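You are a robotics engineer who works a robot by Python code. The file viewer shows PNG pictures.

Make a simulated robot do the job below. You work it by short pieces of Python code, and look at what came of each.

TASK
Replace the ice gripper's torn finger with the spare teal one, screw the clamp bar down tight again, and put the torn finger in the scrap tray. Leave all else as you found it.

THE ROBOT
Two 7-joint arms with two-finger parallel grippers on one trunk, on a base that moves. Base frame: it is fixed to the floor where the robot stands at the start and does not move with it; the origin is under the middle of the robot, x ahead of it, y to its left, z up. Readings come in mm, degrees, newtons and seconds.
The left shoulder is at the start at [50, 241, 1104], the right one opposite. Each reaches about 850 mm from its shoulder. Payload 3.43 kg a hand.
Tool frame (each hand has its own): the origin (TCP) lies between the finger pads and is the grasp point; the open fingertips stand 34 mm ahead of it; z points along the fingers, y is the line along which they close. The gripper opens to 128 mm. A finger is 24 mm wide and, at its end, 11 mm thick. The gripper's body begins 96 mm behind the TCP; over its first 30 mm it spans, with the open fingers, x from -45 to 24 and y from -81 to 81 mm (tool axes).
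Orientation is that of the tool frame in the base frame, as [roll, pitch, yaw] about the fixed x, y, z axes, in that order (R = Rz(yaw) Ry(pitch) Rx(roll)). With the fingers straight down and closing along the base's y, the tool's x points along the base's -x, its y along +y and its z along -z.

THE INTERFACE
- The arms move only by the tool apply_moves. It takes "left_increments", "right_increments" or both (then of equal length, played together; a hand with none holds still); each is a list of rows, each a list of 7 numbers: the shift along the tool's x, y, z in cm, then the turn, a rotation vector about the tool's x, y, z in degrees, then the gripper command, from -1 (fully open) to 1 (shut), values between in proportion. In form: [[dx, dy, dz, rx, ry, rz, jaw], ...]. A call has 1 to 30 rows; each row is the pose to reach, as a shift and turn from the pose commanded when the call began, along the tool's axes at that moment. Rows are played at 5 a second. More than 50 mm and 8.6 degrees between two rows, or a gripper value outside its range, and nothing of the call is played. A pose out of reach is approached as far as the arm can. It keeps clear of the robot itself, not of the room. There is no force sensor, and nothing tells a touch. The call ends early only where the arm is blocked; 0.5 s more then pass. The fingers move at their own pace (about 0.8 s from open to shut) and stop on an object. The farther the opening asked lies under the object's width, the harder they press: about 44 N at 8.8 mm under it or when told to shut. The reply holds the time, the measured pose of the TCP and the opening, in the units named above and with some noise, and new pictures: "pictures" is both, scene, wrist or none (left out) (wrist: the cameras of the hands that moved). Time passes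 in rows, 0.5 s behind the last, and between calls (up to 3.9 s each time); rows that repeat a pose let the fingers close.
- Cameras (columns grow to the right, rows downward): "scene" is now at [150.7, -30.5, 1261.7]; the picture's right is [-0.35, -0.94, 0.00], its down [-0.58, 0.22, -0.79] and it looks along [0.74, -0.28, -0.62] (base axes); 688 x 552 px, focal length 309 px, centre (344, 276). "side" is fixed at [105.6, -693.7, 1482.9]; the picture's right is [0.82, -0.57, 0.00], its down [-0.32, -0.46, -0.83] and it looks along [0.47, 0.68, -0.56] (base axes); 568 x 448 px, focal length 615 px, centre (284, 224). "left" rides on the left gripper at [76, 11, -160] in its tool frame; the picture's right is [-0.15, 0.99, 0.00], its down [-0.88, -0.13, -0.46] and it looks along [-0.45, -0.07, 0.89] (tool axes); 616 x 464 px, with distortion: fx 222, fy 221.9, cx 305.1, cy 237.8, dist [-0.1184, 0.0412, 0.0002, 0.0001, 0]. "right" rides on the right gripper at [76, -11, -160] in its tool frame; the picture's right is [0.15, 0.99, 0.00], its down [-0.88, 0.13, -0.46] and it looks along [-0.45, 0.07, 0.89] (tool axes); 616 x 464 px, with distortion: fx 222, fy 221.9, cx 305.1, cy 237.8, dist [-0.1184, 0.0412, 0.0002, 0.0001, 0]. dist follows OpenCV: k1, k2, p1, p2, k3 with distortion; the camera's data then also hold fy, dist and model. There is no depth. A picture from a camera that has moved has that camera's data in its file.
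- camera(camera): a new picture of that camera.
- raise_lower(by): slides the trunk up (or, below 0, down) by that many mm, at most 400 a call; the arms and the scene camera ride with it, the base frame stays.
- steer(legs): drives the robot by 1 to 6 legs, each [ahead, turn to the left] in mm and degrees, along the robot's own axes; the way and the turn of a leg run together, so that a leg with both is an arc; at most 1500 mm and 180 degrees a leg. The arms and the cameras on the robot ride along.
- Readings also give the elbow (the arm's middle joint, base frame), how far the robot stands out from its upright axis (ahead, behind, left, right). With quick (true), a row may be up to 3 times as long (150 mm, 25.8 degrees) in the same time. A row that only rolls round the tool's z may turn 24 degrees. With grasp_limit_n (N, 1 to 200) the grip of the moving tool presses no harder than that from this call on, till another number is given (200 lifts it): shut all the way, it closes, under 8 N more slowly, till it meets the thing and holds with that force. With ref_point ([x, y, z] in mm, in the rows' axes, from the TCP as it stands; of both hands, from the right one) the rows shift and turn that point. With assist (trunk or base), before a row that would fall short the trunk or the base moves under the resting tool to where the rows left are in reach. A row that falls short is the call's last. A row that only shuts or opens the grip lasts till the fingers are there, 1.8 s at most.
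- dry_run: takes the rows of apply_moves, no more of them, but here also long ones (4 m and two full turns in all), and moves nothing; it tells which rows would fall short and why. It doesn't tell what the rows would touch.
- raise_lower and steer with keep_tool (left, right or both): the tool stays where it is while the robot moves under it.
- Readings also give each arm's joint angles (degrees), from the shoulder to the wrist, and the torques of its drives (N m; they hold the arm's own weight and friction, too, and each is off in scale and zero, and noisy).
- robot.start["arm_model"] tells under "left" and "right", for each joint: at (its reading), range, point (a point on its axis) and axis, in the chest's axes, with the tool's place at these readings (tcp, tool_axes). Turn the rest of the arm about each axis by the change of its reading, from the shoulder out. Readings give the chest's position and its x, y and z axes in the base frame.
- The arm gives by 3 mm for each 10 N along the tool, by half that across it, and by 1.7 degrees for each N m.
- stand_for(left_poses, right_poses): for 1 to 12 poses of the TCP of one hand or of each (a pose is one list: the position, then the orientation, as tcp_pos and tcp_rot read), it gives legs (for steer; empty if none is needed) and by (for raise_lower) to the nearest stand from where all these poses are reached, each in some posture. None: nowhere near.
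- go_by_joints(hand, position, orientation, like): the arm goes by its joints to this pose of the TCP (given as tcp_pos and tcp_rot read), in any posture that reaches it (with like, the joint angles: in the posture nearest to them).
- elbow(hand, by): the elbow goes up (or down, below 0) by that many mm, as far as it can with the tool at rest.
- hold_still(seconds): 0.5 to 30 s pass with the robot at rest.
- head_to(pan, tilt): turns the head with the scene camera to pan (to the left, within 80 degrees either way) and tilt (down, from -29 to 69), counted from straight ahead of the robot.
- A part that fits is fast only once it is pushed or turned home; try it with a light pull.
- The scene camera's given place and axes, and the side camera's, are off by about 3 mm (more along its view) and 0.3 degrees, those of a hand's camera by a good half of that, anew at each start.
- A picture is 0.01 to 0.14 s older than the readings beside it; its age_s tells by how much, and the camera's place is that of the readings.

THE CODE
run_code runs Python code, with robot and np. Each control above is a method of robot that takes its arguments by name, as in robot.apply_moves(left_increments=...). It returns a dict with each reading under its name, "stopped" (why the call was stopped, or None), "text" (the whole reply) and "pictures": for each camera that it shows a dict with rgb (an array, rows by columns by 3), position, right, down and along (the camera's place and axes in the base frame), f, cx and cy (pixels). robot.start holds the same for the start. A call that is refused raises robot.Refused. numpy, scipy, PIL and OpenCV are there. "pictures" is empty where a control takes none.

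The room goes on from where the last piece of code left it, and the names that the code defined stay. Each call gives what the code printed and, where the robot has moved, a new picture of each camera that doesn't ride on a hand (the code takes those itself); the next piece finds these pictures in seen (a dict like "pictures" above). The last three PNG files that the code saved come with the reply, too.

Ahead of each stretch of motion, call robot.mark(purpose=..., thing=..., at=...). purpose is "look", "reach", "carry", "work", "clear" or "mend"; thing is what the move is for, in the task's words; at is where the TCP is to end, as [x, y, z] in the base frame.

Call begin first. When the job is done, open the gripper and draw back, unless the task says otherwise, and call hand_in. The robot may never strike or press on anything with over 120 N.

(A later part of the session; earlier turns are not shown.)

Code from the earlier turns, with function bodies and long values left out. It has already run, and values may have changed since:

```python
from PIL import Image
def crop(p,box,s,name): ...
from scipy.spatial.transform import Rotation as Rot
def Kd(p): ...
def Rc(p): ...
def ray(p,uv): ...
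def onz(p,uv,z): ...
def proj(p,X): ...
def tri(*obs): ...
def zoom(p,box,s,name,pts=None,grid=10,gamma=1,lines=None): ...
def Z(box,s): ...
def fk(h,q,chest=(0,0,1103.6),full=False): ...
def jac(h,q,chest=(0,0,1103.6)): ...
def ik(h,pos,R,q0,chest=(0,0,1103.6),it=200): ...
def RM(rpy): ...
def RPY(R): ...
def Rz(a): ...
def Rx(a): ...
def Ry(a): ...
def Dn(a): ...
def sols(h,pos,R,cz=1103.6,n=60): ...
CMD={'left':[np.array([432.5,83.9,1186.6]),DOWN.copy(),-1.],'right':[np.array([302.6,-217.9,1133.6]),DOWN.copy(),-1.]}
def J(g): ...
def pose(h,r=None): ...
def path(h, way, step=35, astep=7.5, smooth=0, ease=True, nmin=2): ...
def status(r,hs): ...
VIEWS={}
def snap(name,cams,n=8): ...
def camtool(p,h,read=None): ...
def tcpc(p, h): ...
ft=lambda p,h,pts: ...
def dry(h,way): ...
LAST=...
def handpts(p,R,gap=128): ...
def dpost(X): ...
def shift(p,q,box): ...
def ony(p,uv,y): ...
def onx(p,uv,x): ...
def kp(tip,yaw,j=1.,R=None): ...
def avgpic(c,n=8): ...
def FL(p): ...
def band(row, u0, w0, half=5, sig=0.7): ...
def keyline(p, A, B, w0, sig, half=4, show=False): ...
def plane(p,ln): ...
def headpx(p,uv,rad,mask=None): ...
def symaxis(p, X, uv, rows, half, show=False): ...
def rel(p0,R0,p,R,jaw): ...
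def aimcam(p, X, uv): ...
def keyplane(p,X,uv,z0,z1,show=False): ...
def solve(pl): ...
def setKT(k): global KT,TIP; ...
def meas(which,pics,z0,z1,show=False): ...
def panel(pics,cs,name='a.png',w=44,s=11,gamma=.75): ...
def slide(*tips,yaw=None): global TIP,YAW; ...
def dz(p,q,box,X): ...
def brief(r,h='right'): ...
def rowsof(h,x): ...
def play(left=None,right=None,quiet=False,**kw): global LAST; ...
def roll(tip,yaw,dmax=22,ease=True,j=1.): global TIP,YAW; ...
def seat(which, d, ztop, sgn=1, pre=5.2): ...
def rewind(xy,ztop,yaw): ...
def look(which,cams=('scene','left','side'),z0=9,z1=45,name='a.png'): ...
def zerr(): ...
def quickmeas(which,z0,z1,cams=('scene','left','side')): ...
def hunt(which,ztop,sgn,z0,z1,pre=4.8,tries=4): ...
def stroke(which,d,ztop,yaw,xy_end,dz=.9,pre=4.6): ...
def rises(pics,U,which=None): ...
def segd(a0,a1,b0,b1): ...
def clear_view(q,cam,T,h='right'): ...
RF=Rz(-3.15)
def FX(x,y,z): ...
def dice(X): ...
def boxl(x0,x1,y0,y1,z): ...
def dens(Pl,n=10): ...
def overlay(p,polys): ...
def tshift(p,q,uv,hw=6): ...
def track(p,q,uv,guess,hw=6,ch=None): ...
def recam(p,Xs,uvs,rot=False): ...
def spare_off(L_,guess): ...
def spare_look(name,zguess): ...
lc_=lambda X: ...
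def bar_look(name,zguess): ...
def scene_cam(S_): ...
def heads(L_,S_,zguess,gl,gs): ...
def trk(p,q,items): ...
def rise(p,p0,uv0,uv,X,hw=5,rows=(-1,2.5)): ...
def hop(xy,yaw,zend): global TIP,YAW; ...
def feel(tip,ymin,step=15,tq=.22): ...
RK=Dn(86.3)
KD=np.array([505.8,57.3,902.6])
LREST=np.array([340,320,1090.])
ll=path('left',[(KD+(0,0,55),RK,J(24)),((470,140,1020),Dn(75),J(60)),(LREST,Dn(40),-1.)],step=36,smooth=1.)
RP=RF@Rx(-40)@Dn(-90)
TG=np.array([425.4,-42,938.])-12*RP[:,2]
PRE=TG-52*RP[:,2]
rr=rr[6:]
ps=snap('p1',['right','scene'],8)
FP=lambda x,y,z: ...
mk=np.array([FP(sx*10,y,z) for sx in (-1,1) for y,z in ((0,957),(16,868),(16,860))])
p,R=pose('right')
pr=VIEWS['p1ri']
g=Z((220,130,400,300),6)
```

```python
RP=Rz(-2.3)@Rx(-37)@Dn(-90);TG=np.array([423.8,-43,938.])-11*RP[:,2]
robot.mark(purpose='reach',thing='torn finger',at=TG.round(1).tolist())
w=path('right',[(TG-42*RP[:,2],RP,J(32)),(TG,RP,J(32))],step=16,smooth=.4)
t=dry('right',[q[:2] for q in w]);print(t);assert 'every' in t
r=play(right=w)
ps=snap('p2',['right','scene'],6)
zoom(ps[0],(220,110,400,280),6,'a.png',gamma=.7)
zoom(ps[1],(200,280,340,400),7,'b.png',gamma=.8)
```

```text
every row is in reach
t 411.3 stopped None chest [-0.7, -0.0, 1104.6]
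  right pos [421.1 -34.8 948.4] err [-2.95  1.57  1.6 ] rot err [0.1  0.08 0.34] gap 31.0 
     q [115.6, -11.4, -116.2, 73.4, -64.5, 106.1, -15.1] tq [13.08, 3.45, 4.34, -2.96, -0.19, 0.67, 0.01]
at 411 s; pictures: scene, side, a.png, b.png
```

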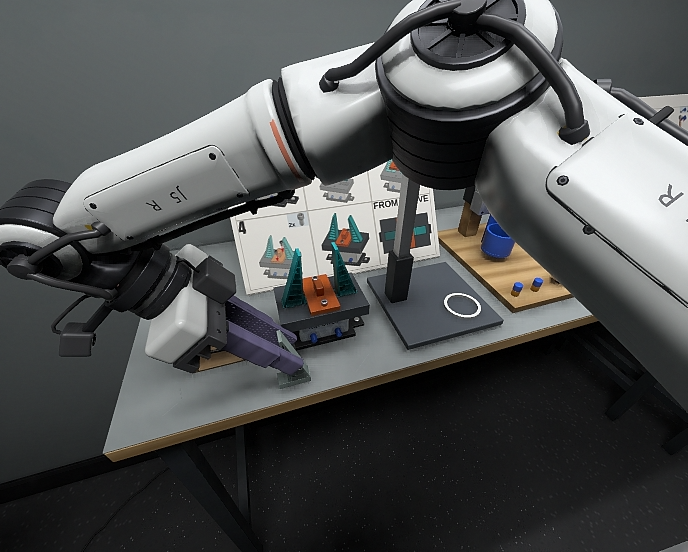

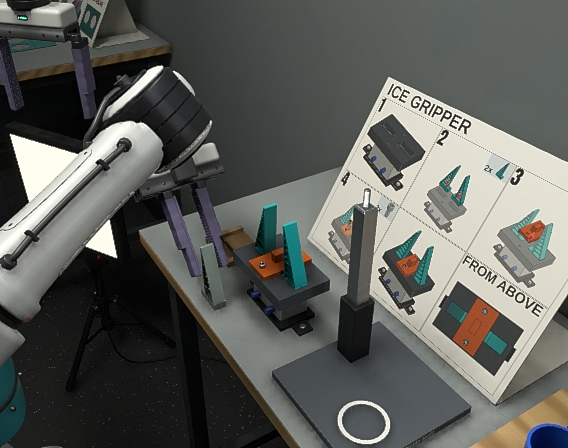

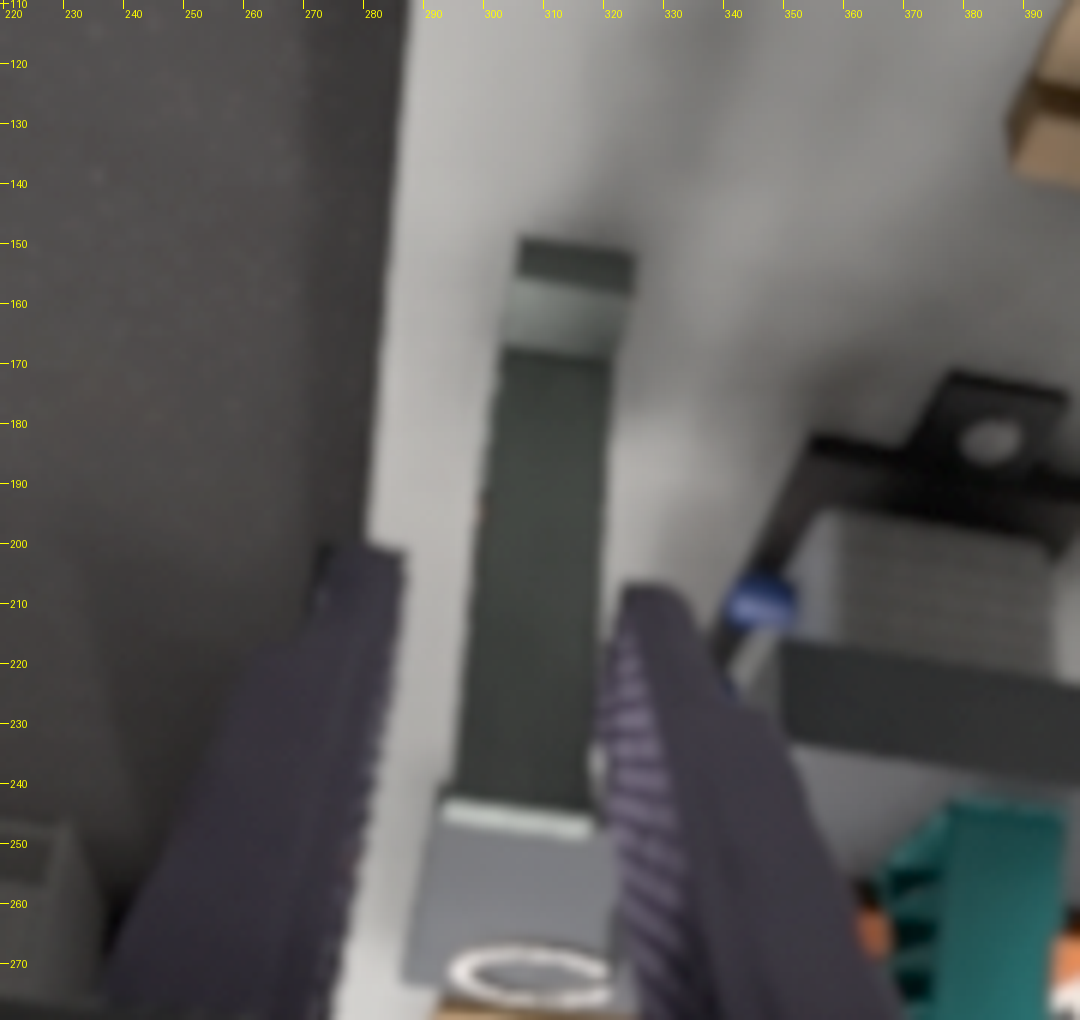

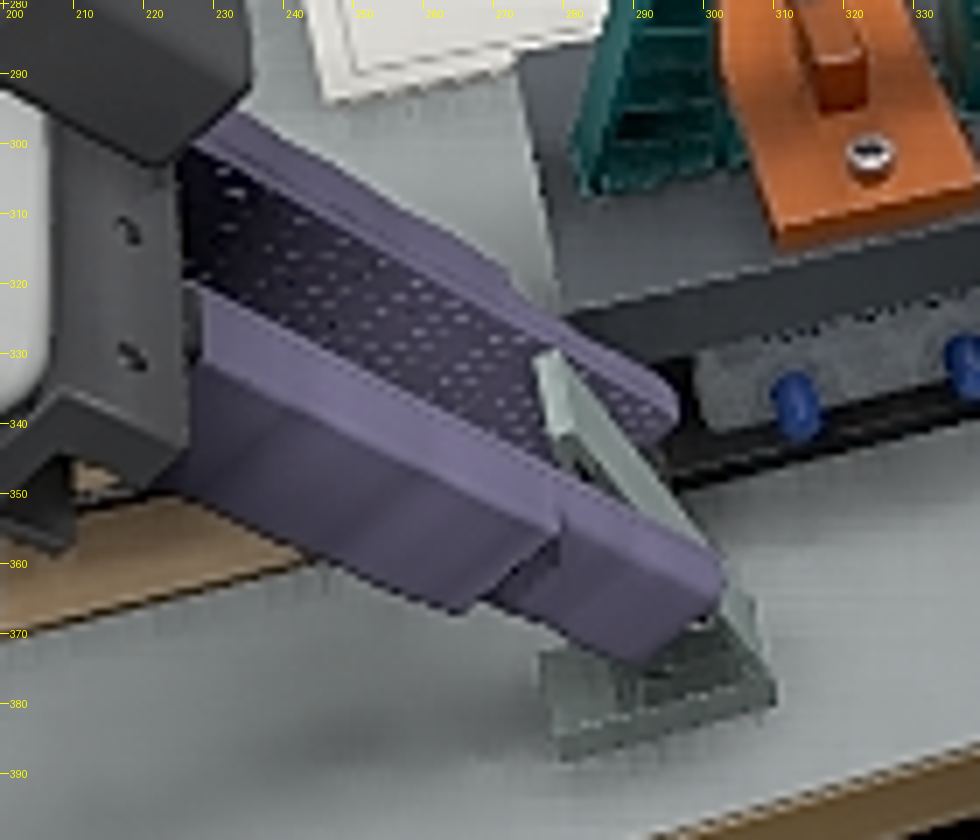

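```python
p,R=pose('right');CMD['right'][0]=p.copy()
TG=p+np.array([3.1,-1,-1])
r=play(right=[(TG,RP,J(26)),(TG,RP,1.)],grasp_limit_n=30)
GZ=r['right_tcp_pos'][2]
def RR(az,t): return Rz(az)@Rx(-t)@Dn(-90)
way=[(TG+(-4,-4,40),RR(-2,36),1.),((385,-130,1035),RR(3,28),1.),((372,-300,1045),RR(12,26),1.),((400,-520,1045),RR(25,30),1.),((470,-730,1020),RR(37,36),1.),((508,-805,992),RR(39,37),1.)]
w=path('right',way,step=42,smooth=1.3)
print(len(w),dry('right',[q[:2] for q in w]))
for q in w:
    B=handpts(q[0],q[1],20);foot=q[0]+q[1]@RP.T@np.array([[sx*10,y,-88] for sx in(-1,1) for y in (9,-40)]).T.T[0]*0
    F=q[0]+(np.array([[sx*10,y,-88] for sx in(-1,1) for y in (9,-40)])@RP)@q[1].T
    print(q[0].round(0),'post',round(dpost(np.r_[B,F])),'ice',round(dice(np.r_[B,F])),'foot z',F[:,2].min().round(0),'foot xmax',F[:,0].max().round(0))
ps=snap('p3',['left','right'],4)
W=Image.new('RGB',(1232,928))
for i,k in enumerate(('0le','0ri','p3le','h1le')): W.paste(Image.fromarray((255*(VIEWS[k]['rgb']/255.)**.7).astype(np.uint8)),((i%2)*616,(i//2)*464))
W.save('a.png')
zoom(VIEWS['h1le'],(295,125,360,180),14,'b.png',gamma=.7)
zoom(VIEWS['0si'],(0,0,200,120),5,'c.png',gamma=.7)
```

```text
t 413.3 stopped None chest [-0.7, 0.1, 1104.6]
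  right pos [423.7 -35.9 945.9] err [-0.46 -0.11 -1.52] rot err [ 0.1 -0.   0.3] gap 19.2 
     q [115.4, -11.3, -116.4, 73.0, -64.8, 106.1, -15.5] tq [13.16, 3.29, 4.25, -2.96, -0.2, 0.69, 0.0]
22 every row is in reach
[422. -38. 970.] post 208 ice 52 foot z 881.0 foot xmax 432.0
[411. -64. 995.] post 193 ice 61 foot z 905.0 foot xmax 422.0
[ 399.  -95. 1016.] post 174 ice 72 foot z 924.0 foot xmax 411.0
[ 389. -131. 1029.] post 152 ice 78 foot z 936.0 foot xmax 402.0
[ 382. -170. 1037.] post 122 ice 88 foot z 943.0 foot xmax 396.0
[ 379. -212. 1040.] post 91 ice 99 foot z 946.0 foot xmax 393.0
[ 376. -253. 1042.] post 68 ice 107 foot z 948.0 foot xmax 391.0
[ 375. -294. 1044.] post 62 ice 127 foot z 950.0 foot xmax 391.0
[ 377. -335. 1045.] post 75 ice 152 foot z 951.0 foot xmax 394.0
[ 382. -376. 1045.] post 76 ice 179 foot z 951.0 foot xmax 400.0
[ 387. -418. 1045.] post 90 ice 210 foot z 952.0 foot xmax 406.0
[ 392. -459. 1045.] post 114 ice 243 foot z 952.0 foot xmax 413.0
[ 399. -499. 1044.] post 139 ice 276 foot z 952.0 foot xmax 421.0
[ 408. -540. 1042.] post 166 ice 307 foot z 950.0 foot xmax 431.0
[ 420. -579. 1038.] post 196 ice 335 foot z 947.0 foot xmax 445.0
[ 433. -618. 1033.] post 227 ice 365 foot z 943.0 foot xmax 460.0
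[ 446. -657. 1029.] post 260 ice 396 foot z 939.0 foot xmax 475.0
[ 459. -696. 1023.] post 294 ice 429 foot z 934.0 foot xmax 490.0
[ 474. -734. 1016.] post 328 ice 460 foot z 927.0 foot xmax 506.0
[ 490. -770. 1005.] post 362 ice 492 foot z 917.0 foot xmax 523.0
[ 503. -794.  996.] post 385 ice 513 foot z 908.0 foot xmax 536.0
[ 508. -805.  992.] post 396 ice 523 foot z 904.0 foot xmax 542.0
at 413 s; pictures: scene, side, a.png, b.png, c.png
```

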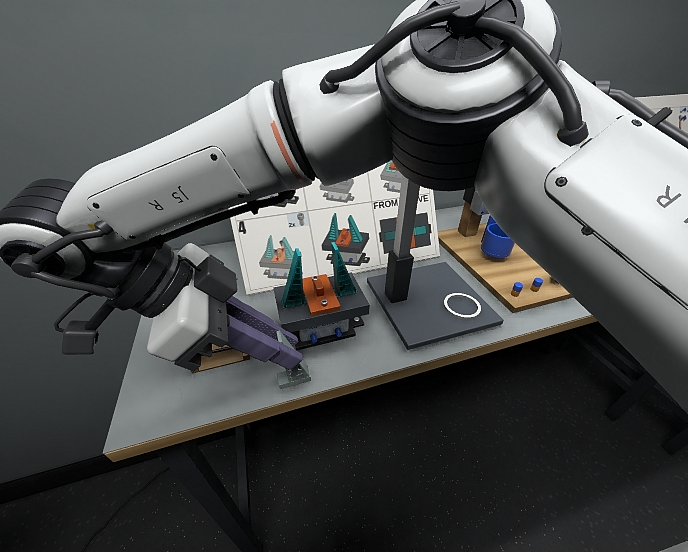

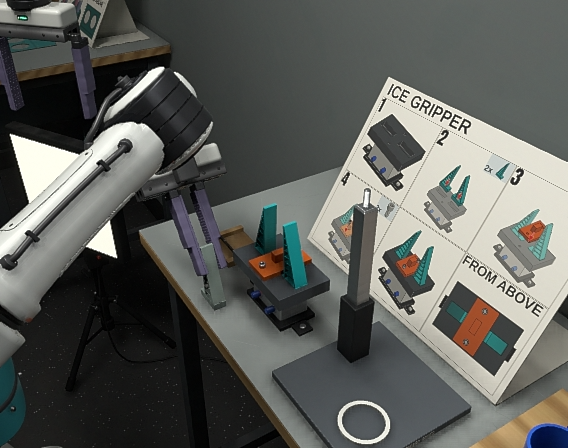

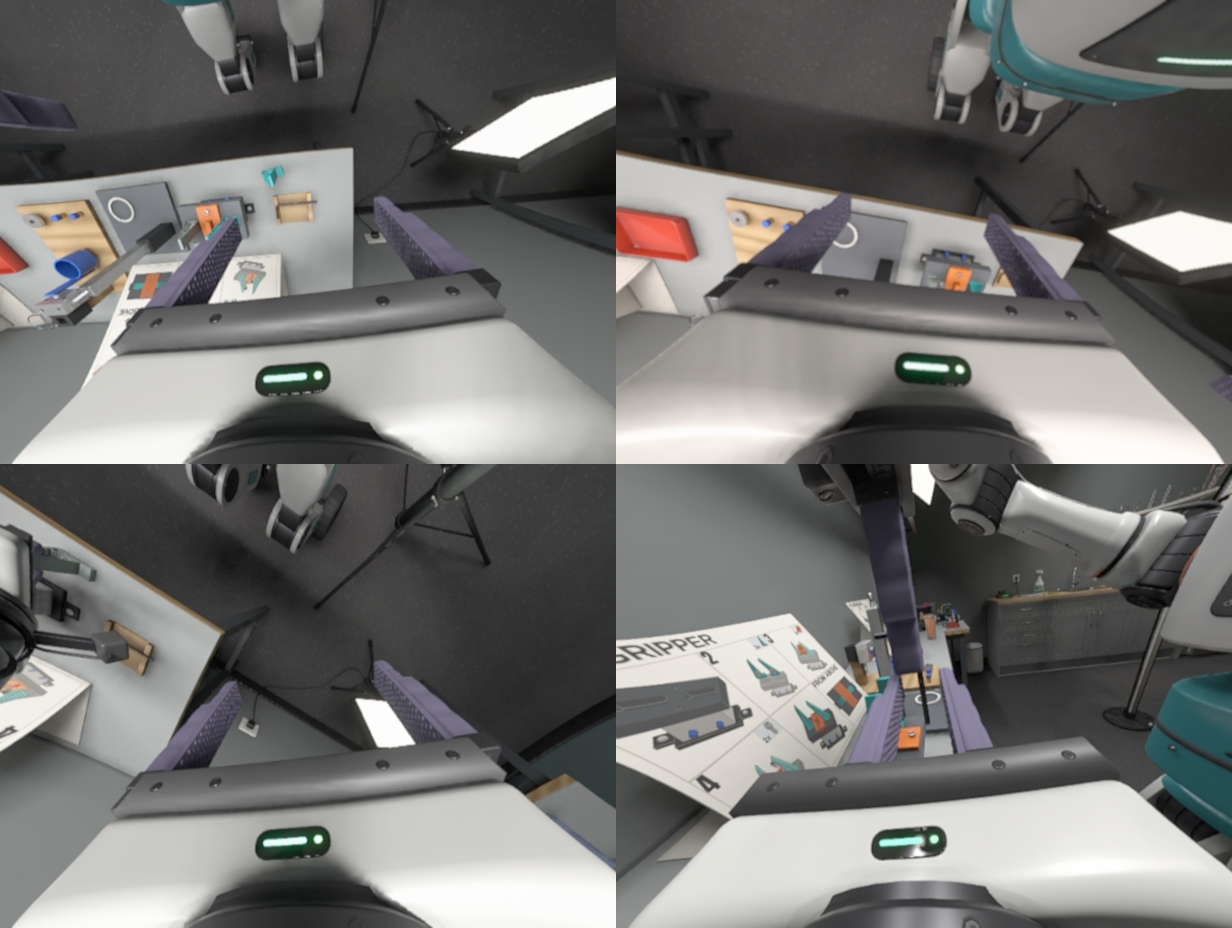

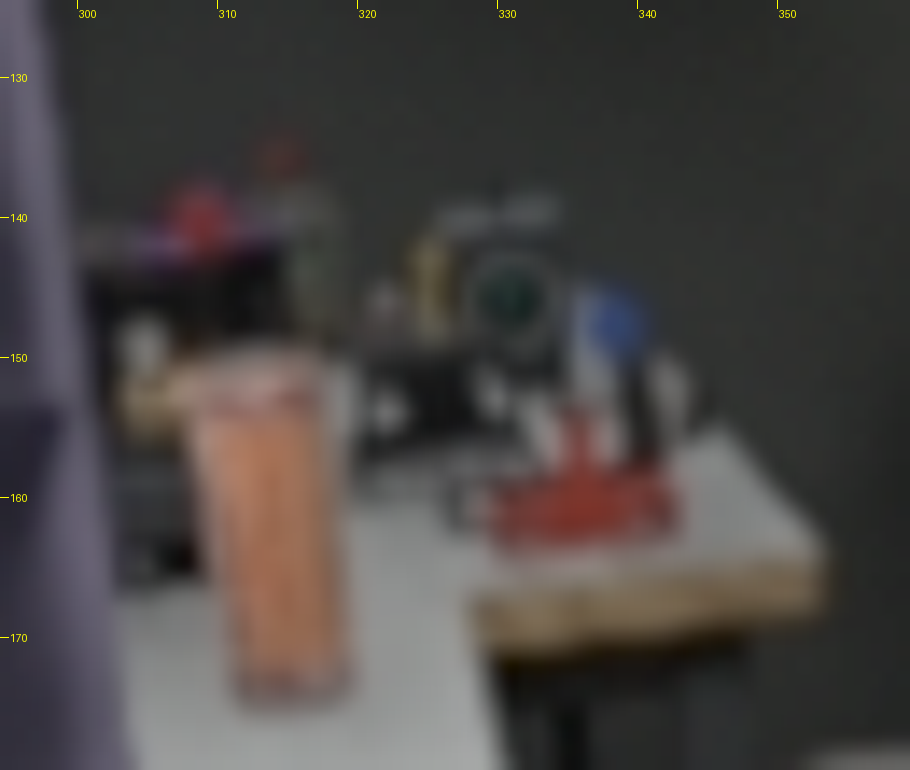

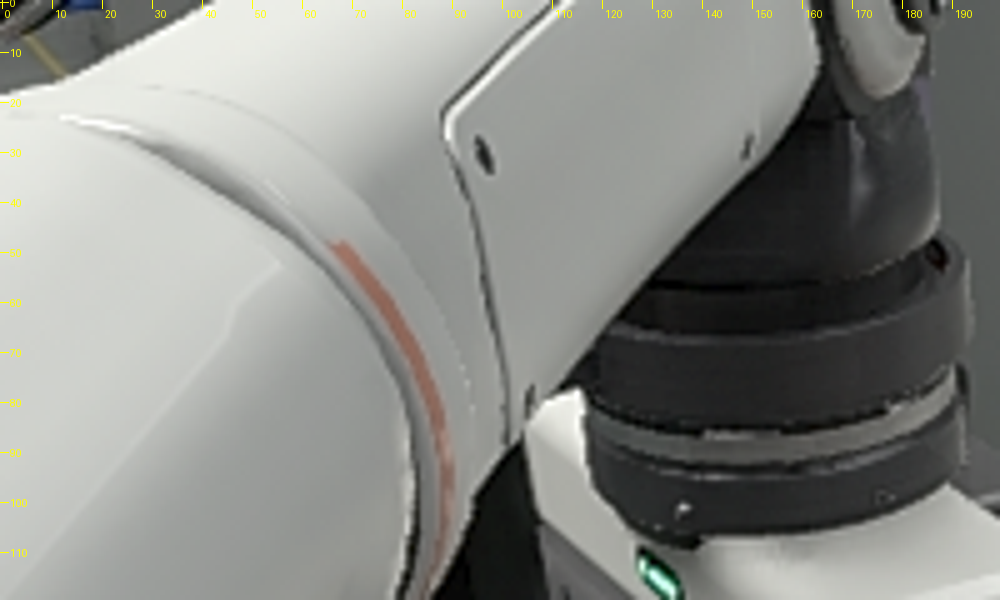

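```python
p=VIEWS['h1le'];print(onz(p,(511,253),0))
for k in ('4le','h1le','64le'):
    print(k,proj(VIEWS[k],np.array([[105.6,-693.7,1482.9],[105.6,-693.7,1000],[105.6,-693.7,0]])).round(0).tolist())
zoom(VIEWS['4le'],(300,0,616,300),3,'a.png',gamma=.6,grid=20)
zoom(VIEWS['64le'],(300,0,616,300),3,'b.png',gamma=.6,grid=20)
q=np.array(LAST['right_joint angles'])
for a in w[::2]+[w[-1]]:
    q,e=ik('right',a[0],a[1],q);P=fk('right',q,(0,0,1103.6),True)[2];print(a[0].round(0),q.round(0),P[3].round(0),P[5].round(0),round(e,1))
```

```text
[-1106.51 -1303.54     0.  ]
4le [[388.0, -47.0], [387.0, 145.0], [383.0, 335.0]]
h1le [[409.0, -46.0], [401.0, 149.0], [391.0, 336.0]]
64le [[433.0, -80.0], [415.0, 138.0], [400.0, 333.0]]
[422. -38. 970.] [ 118.  -10. -115.   74.  -64.  108.  -16.] [ 321. -169. 1237.] [ 427.  102. 1160.] 0.0
[ 399.  -95. 1016.] [ 126.    5. -110.   92.  -62.  106.  -16.] [ 305. -252. 1280.] [ 397.   27. 1218.] 0.0
[ 382. -170. 1037.] [ 131.   23. -110.  107.  -64.  105.  -21.] [ 276. -343. 1291.] [ 373.  -62. 1246.] 0.0
[ 376. -253. 1042.] [ 134.   39. -112.  117.  -70.  107.  -32.] [ 235. -422. 1275.] [ 358. -149. 1253.] 0.0
[ 377. -335. 1045.] [ 138.   55. -114.  121.  -79.  110.  -47.] [ 187. -484. 1241.] [ 351. -233. 1256.] 0.0
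[ 387. -418. 1045.] [ 140.   68. -118.  119.  -91.  111.  -67.] [ 142. -522. 1199.] [ 350. -312. 1253.] 0.0
[ 399. -499. 1044.] [ 142.   79. -120.  114. -103.  110.  -89.] [ 106. -542. 1160.] [ 351. -393. 1249.] 0.0
[ 420. -579. 1038.] [ 142.   84. -121.  104. -112.  102. -107.] [  88. -548. 1136.] [ 360. -470. 1239.] 0.0
[ 446. -657. 1029.] [ 140.   85. -123.   89. -115.   90. -123.] [  88. -548. 1132.] [ 374. -547. 1225.] 0.0
[ 474. -734. 1016.] [ 135.   80. -125.   70. -110.   74. -138.] [ 107. -544. 1144.] [ 390. -623. 1206.] 0.0
[ 503. -794.  996.] [ 123.   70. -126.   45.  -95.   61. -153.] [ 159. -527. 1159.] [ 414. -684. 1185.] 0.0
[ 508. -805.  992.] [ 119.   67. -125.   38.  -90.   59. -157.] [ 175. -520. 1158.] [ 419. -695. 1180.] 0.0
at 413 s; pictures: a.png, b.png
```

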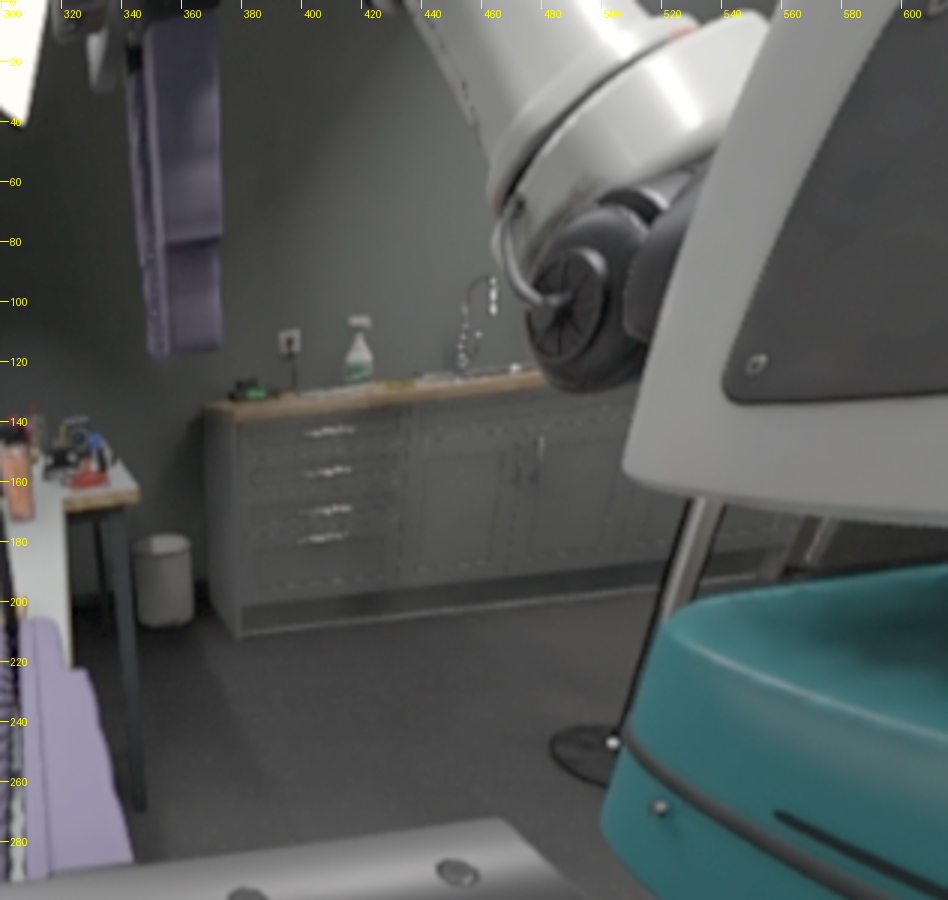

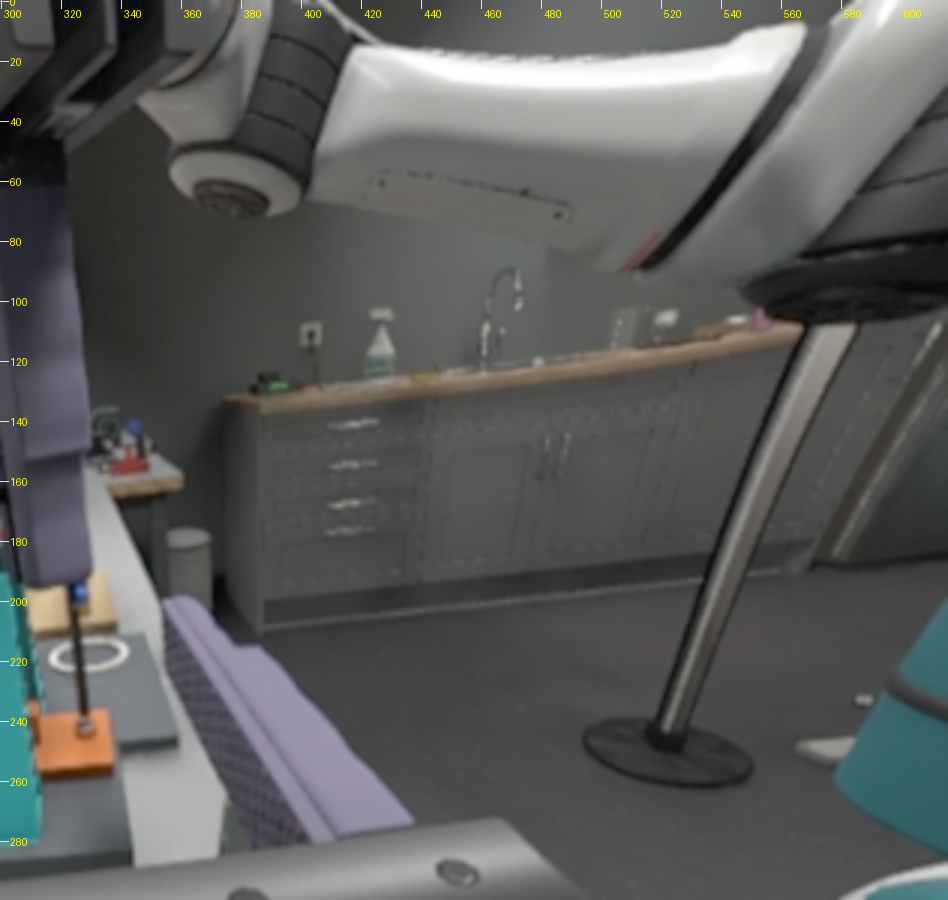

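```python
t=dry('right',[q[:2] for q in w]+[(np.array([511,-809,z]),RR(39,37)) for z in (970,949)]);print(t);assert 'every' in t
robot.mark(purpose='carry',thing='torn finger',at=[511,-809,949])
r=play(right=w);print([l for l in r['text'].split('\n') if 'reach' in l])
ps=snap('p4',['right','scene'],8)
Image.fromarray((255*(ps[0]['rgb']/255.)**.8).astype(np.uint8)).resize((1232,928),Image.BICUBIC).save('a.png')
zoom(ps[1],(520,130,688,290),6,'b.png',gamma=.8)
```

```text
every row is in reach
t 418.4 stopped None chest [-0.7, 0.1, 1104.2]
  right pos [ 510.8 -806.9  991.2] err [ 2.84 -1.89 -0.84] rot err [0.16 0.13 0.1 ] gap 19.2 
     q [114.5, 66.1, -118.7, 35.1, -91.9, 59.6, -159.2] tq [9.92, -6.65, 4.21, -1.23, -0.16, -0.64, -0.04]
[]
at 418 s; pictures: scene, side, a.png, b.png
```

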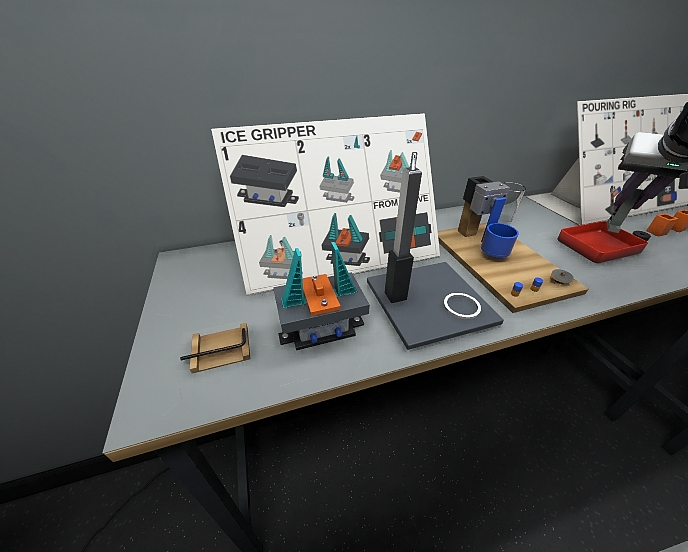

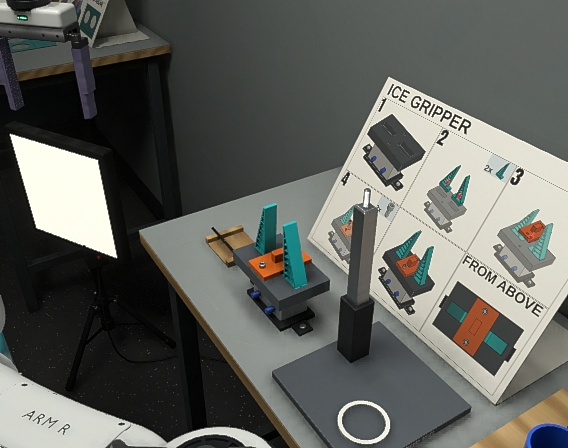

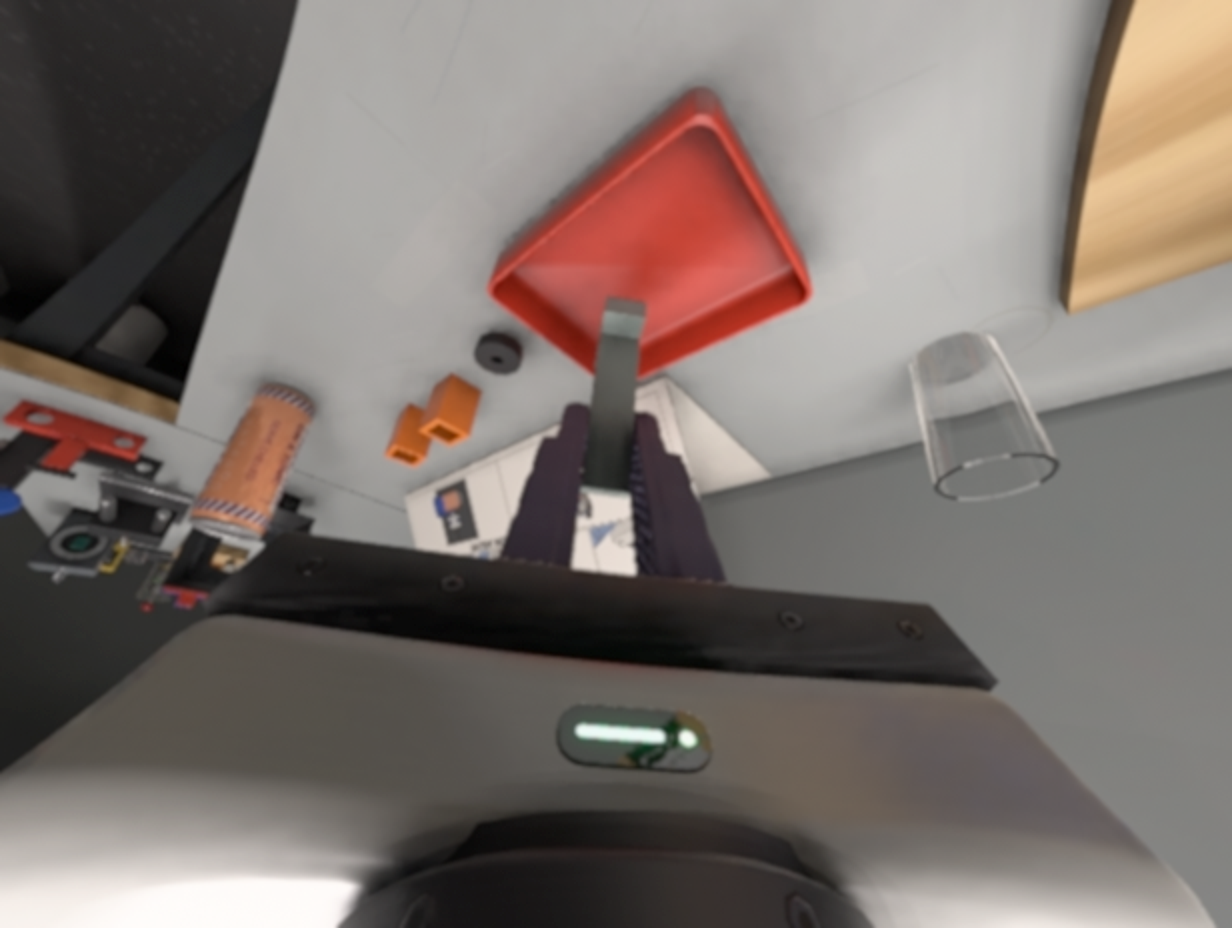

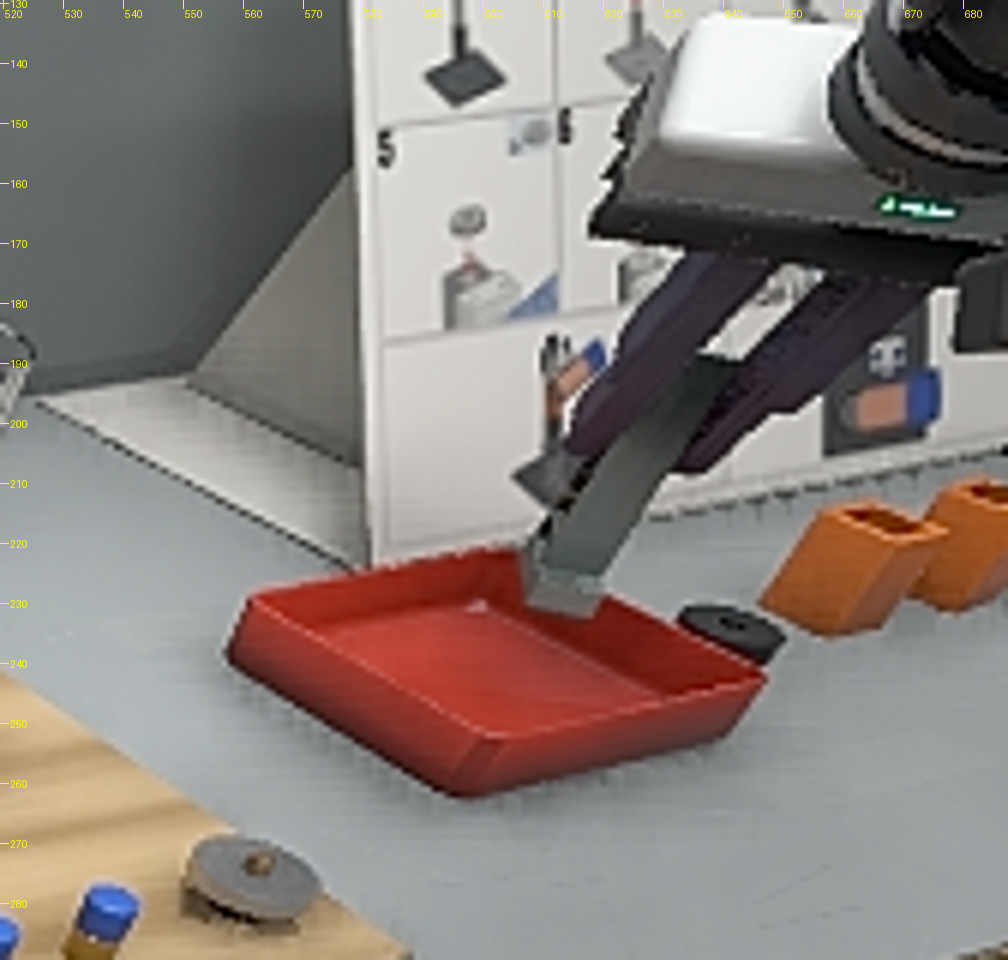

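```python
p=VIEWS['p4ri'];print([onz(p,(u/2,v/2),885).round(0) for u,v in ((705,118),(808,297),(492,287))],'toe',[onz(p,(u/2,v/2),991.2-86.5).round(0) for u,v in ((607,296),(646,300))])
RQ=RR(39,37);SET=np.array([509.5,-808,948.8])
r=play(right=[(np.array([508.6,-806,980]),RQ,1.),(np.array([509.2,-807.4,965]),RQ,1.),(np.array([509.5,-808,955]),RQ,1.),(np.array([509.5,-808,950.8]),RQ,1.),(SET,RQ,1.)])
ps=snap('p5',['right','scene'],6)
zoom(ps[0],(220,60,420,260),5,'a.png',gamma=.7)
zoom(ps[1],(540,170,670,280),8,'b.png',gamma=.8)
```

```text
[array([ 473., -734.,  885.]), array([ 576., -740.,  885.]), array([ 465., -865.,  885.])] toe [array([ 499., -808.,  905.]), array([ 513., -795.,  905.])]
t 419.6 stopped None chest [-0.7, 1.0, 1104.1]
  right pos [ 512.7 -806.6  951.2] err [3.22 1.4  2.39] rot err [-0.21 -0.06  0.04] gap 19.2 
     q [109.0, 67.6, -118.4, 37.3, -90.9, 54.5, -156.7] tq [8.31, -4.13, 2.86, -0.29, 0.31, 0.02, 0.1]
at 420 s; pictures: scene, side, a.png, b.png
```

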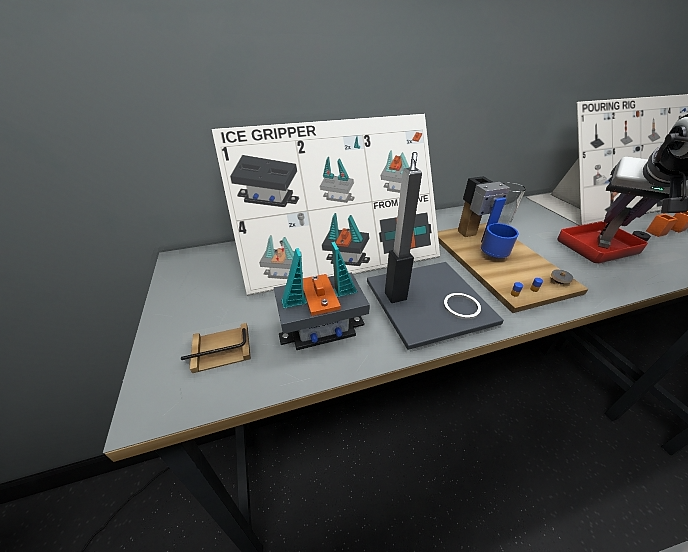

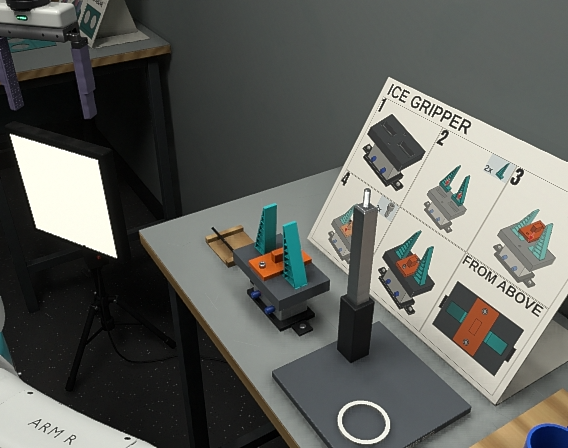

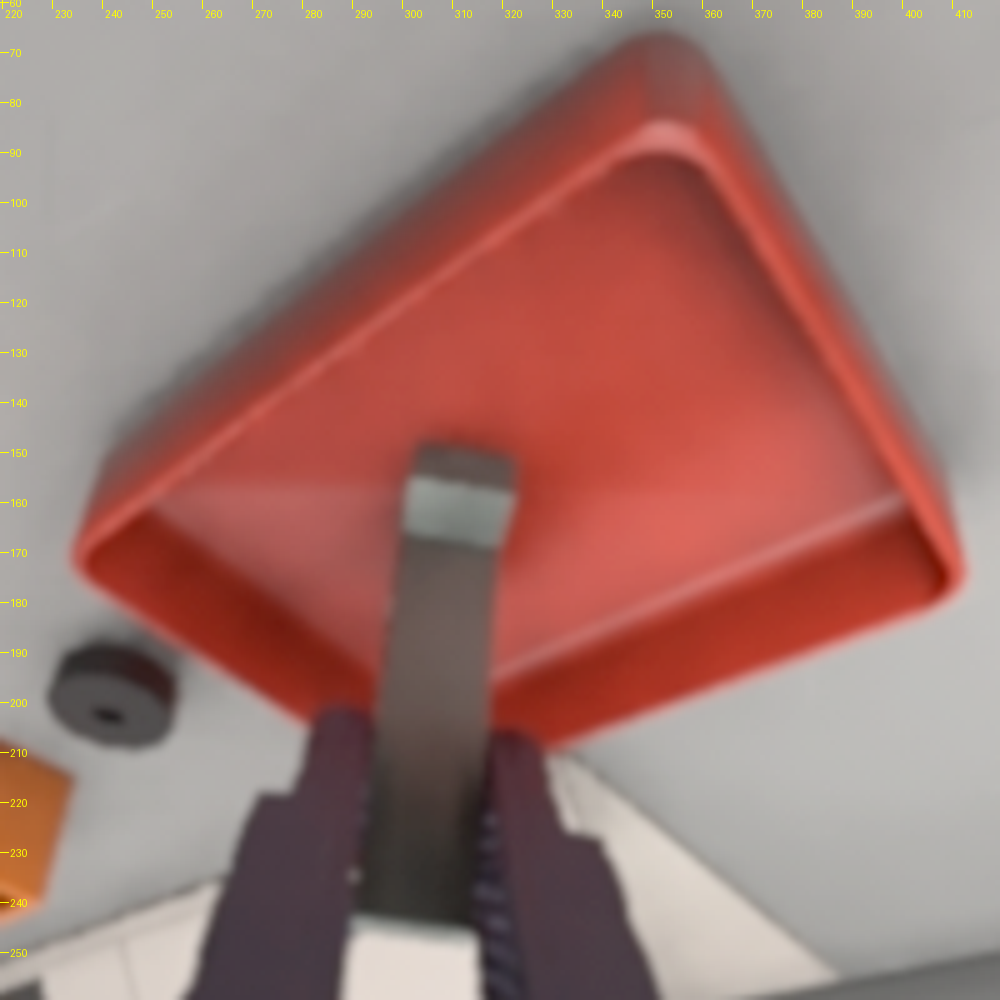

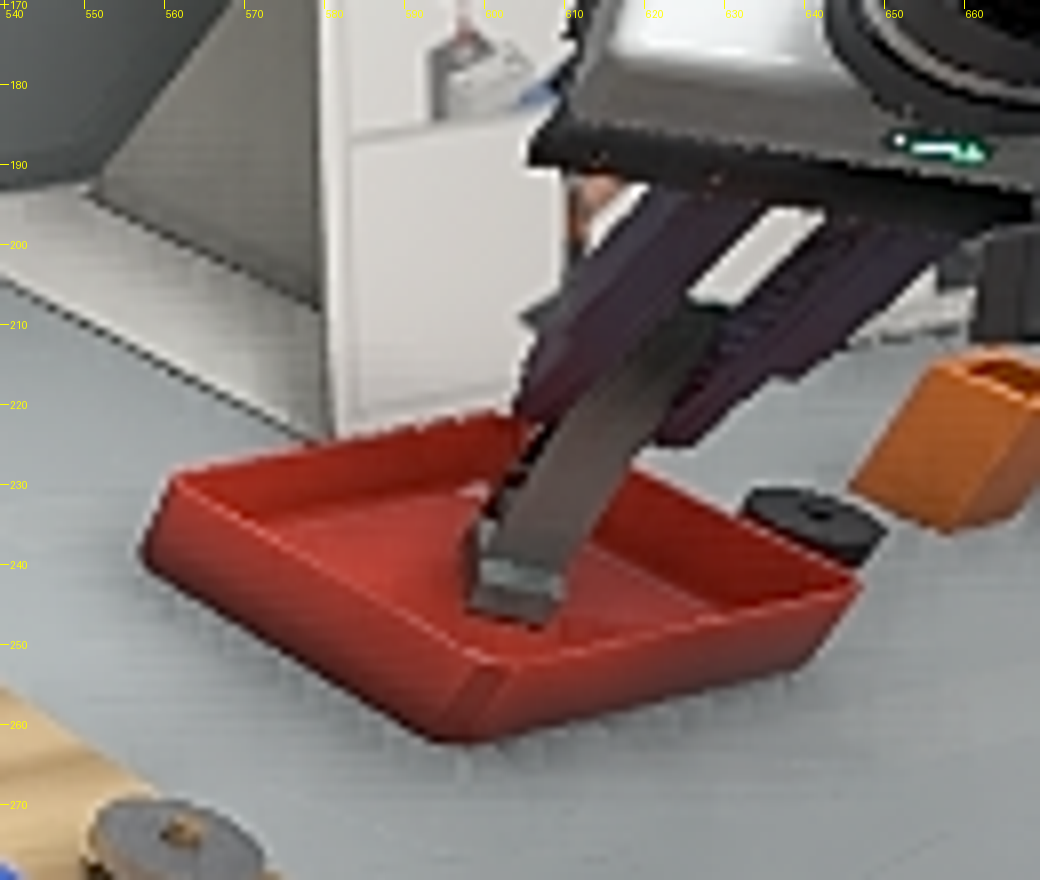

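```python
END=np.array([385,-650,1090.])
robot.mark(purpose='clear',thing='torn finger',at=END.tolist())
r=play(right=[(SET,RQ,J(48))])
w=path('right',[(SET-70*RQ[:,2],RQ,J(60)),(END,RR(35,30),-1.)],step=32,smooth=.8)
t=dry('right',[q[:2] for q in w]);print(t);assert 'every' in t
r=play(right=w)
ps=snap('e',['right','scene','side','left'],8)
zoom(ps[1],(160,230,400,400),5,'a.png',gamma=.8)
zoom(ps[0],(180,60,440,300),4,'b.png',gamma=.8)
zoom(ps[2],(190,190,350,345),6,'c.png',gamma=.8)
```

```text
t 420.5 stopped None chest [-0.3, 0.5, 1103.9]
  right pos [ 512.2 -807.8  948.3] err [ 2.72  0.2  -0.51] rot err [-0.21 -0.06  0.04] gap 48.0 
     q [108.9, 67.9, -118.6, 37.8, -91.2, 54.2, -156.3] tq [9.68, -5.44, 4.3, -1.64, -0.15, -0.56, -0.05]
every row is in reach
t 422.8 stopped None chest [-0.3, 0.5, 1103.6]
  right pos [ 388.8 -649.2 1089.8] err [ 3.82  0.77 -0.17] rot err [-0.21 -0.04 -0.15] gap 128.1 
     q [141.1, 88.3, -106.5, 91.7, -113.9, 106.0, -132.6] tq [5.38, -10.49, 5.51, 0.03, -0.32, -0.25, 0.01]
at 423 s; pictures: scene, side, a.png, b.png, c.png
```

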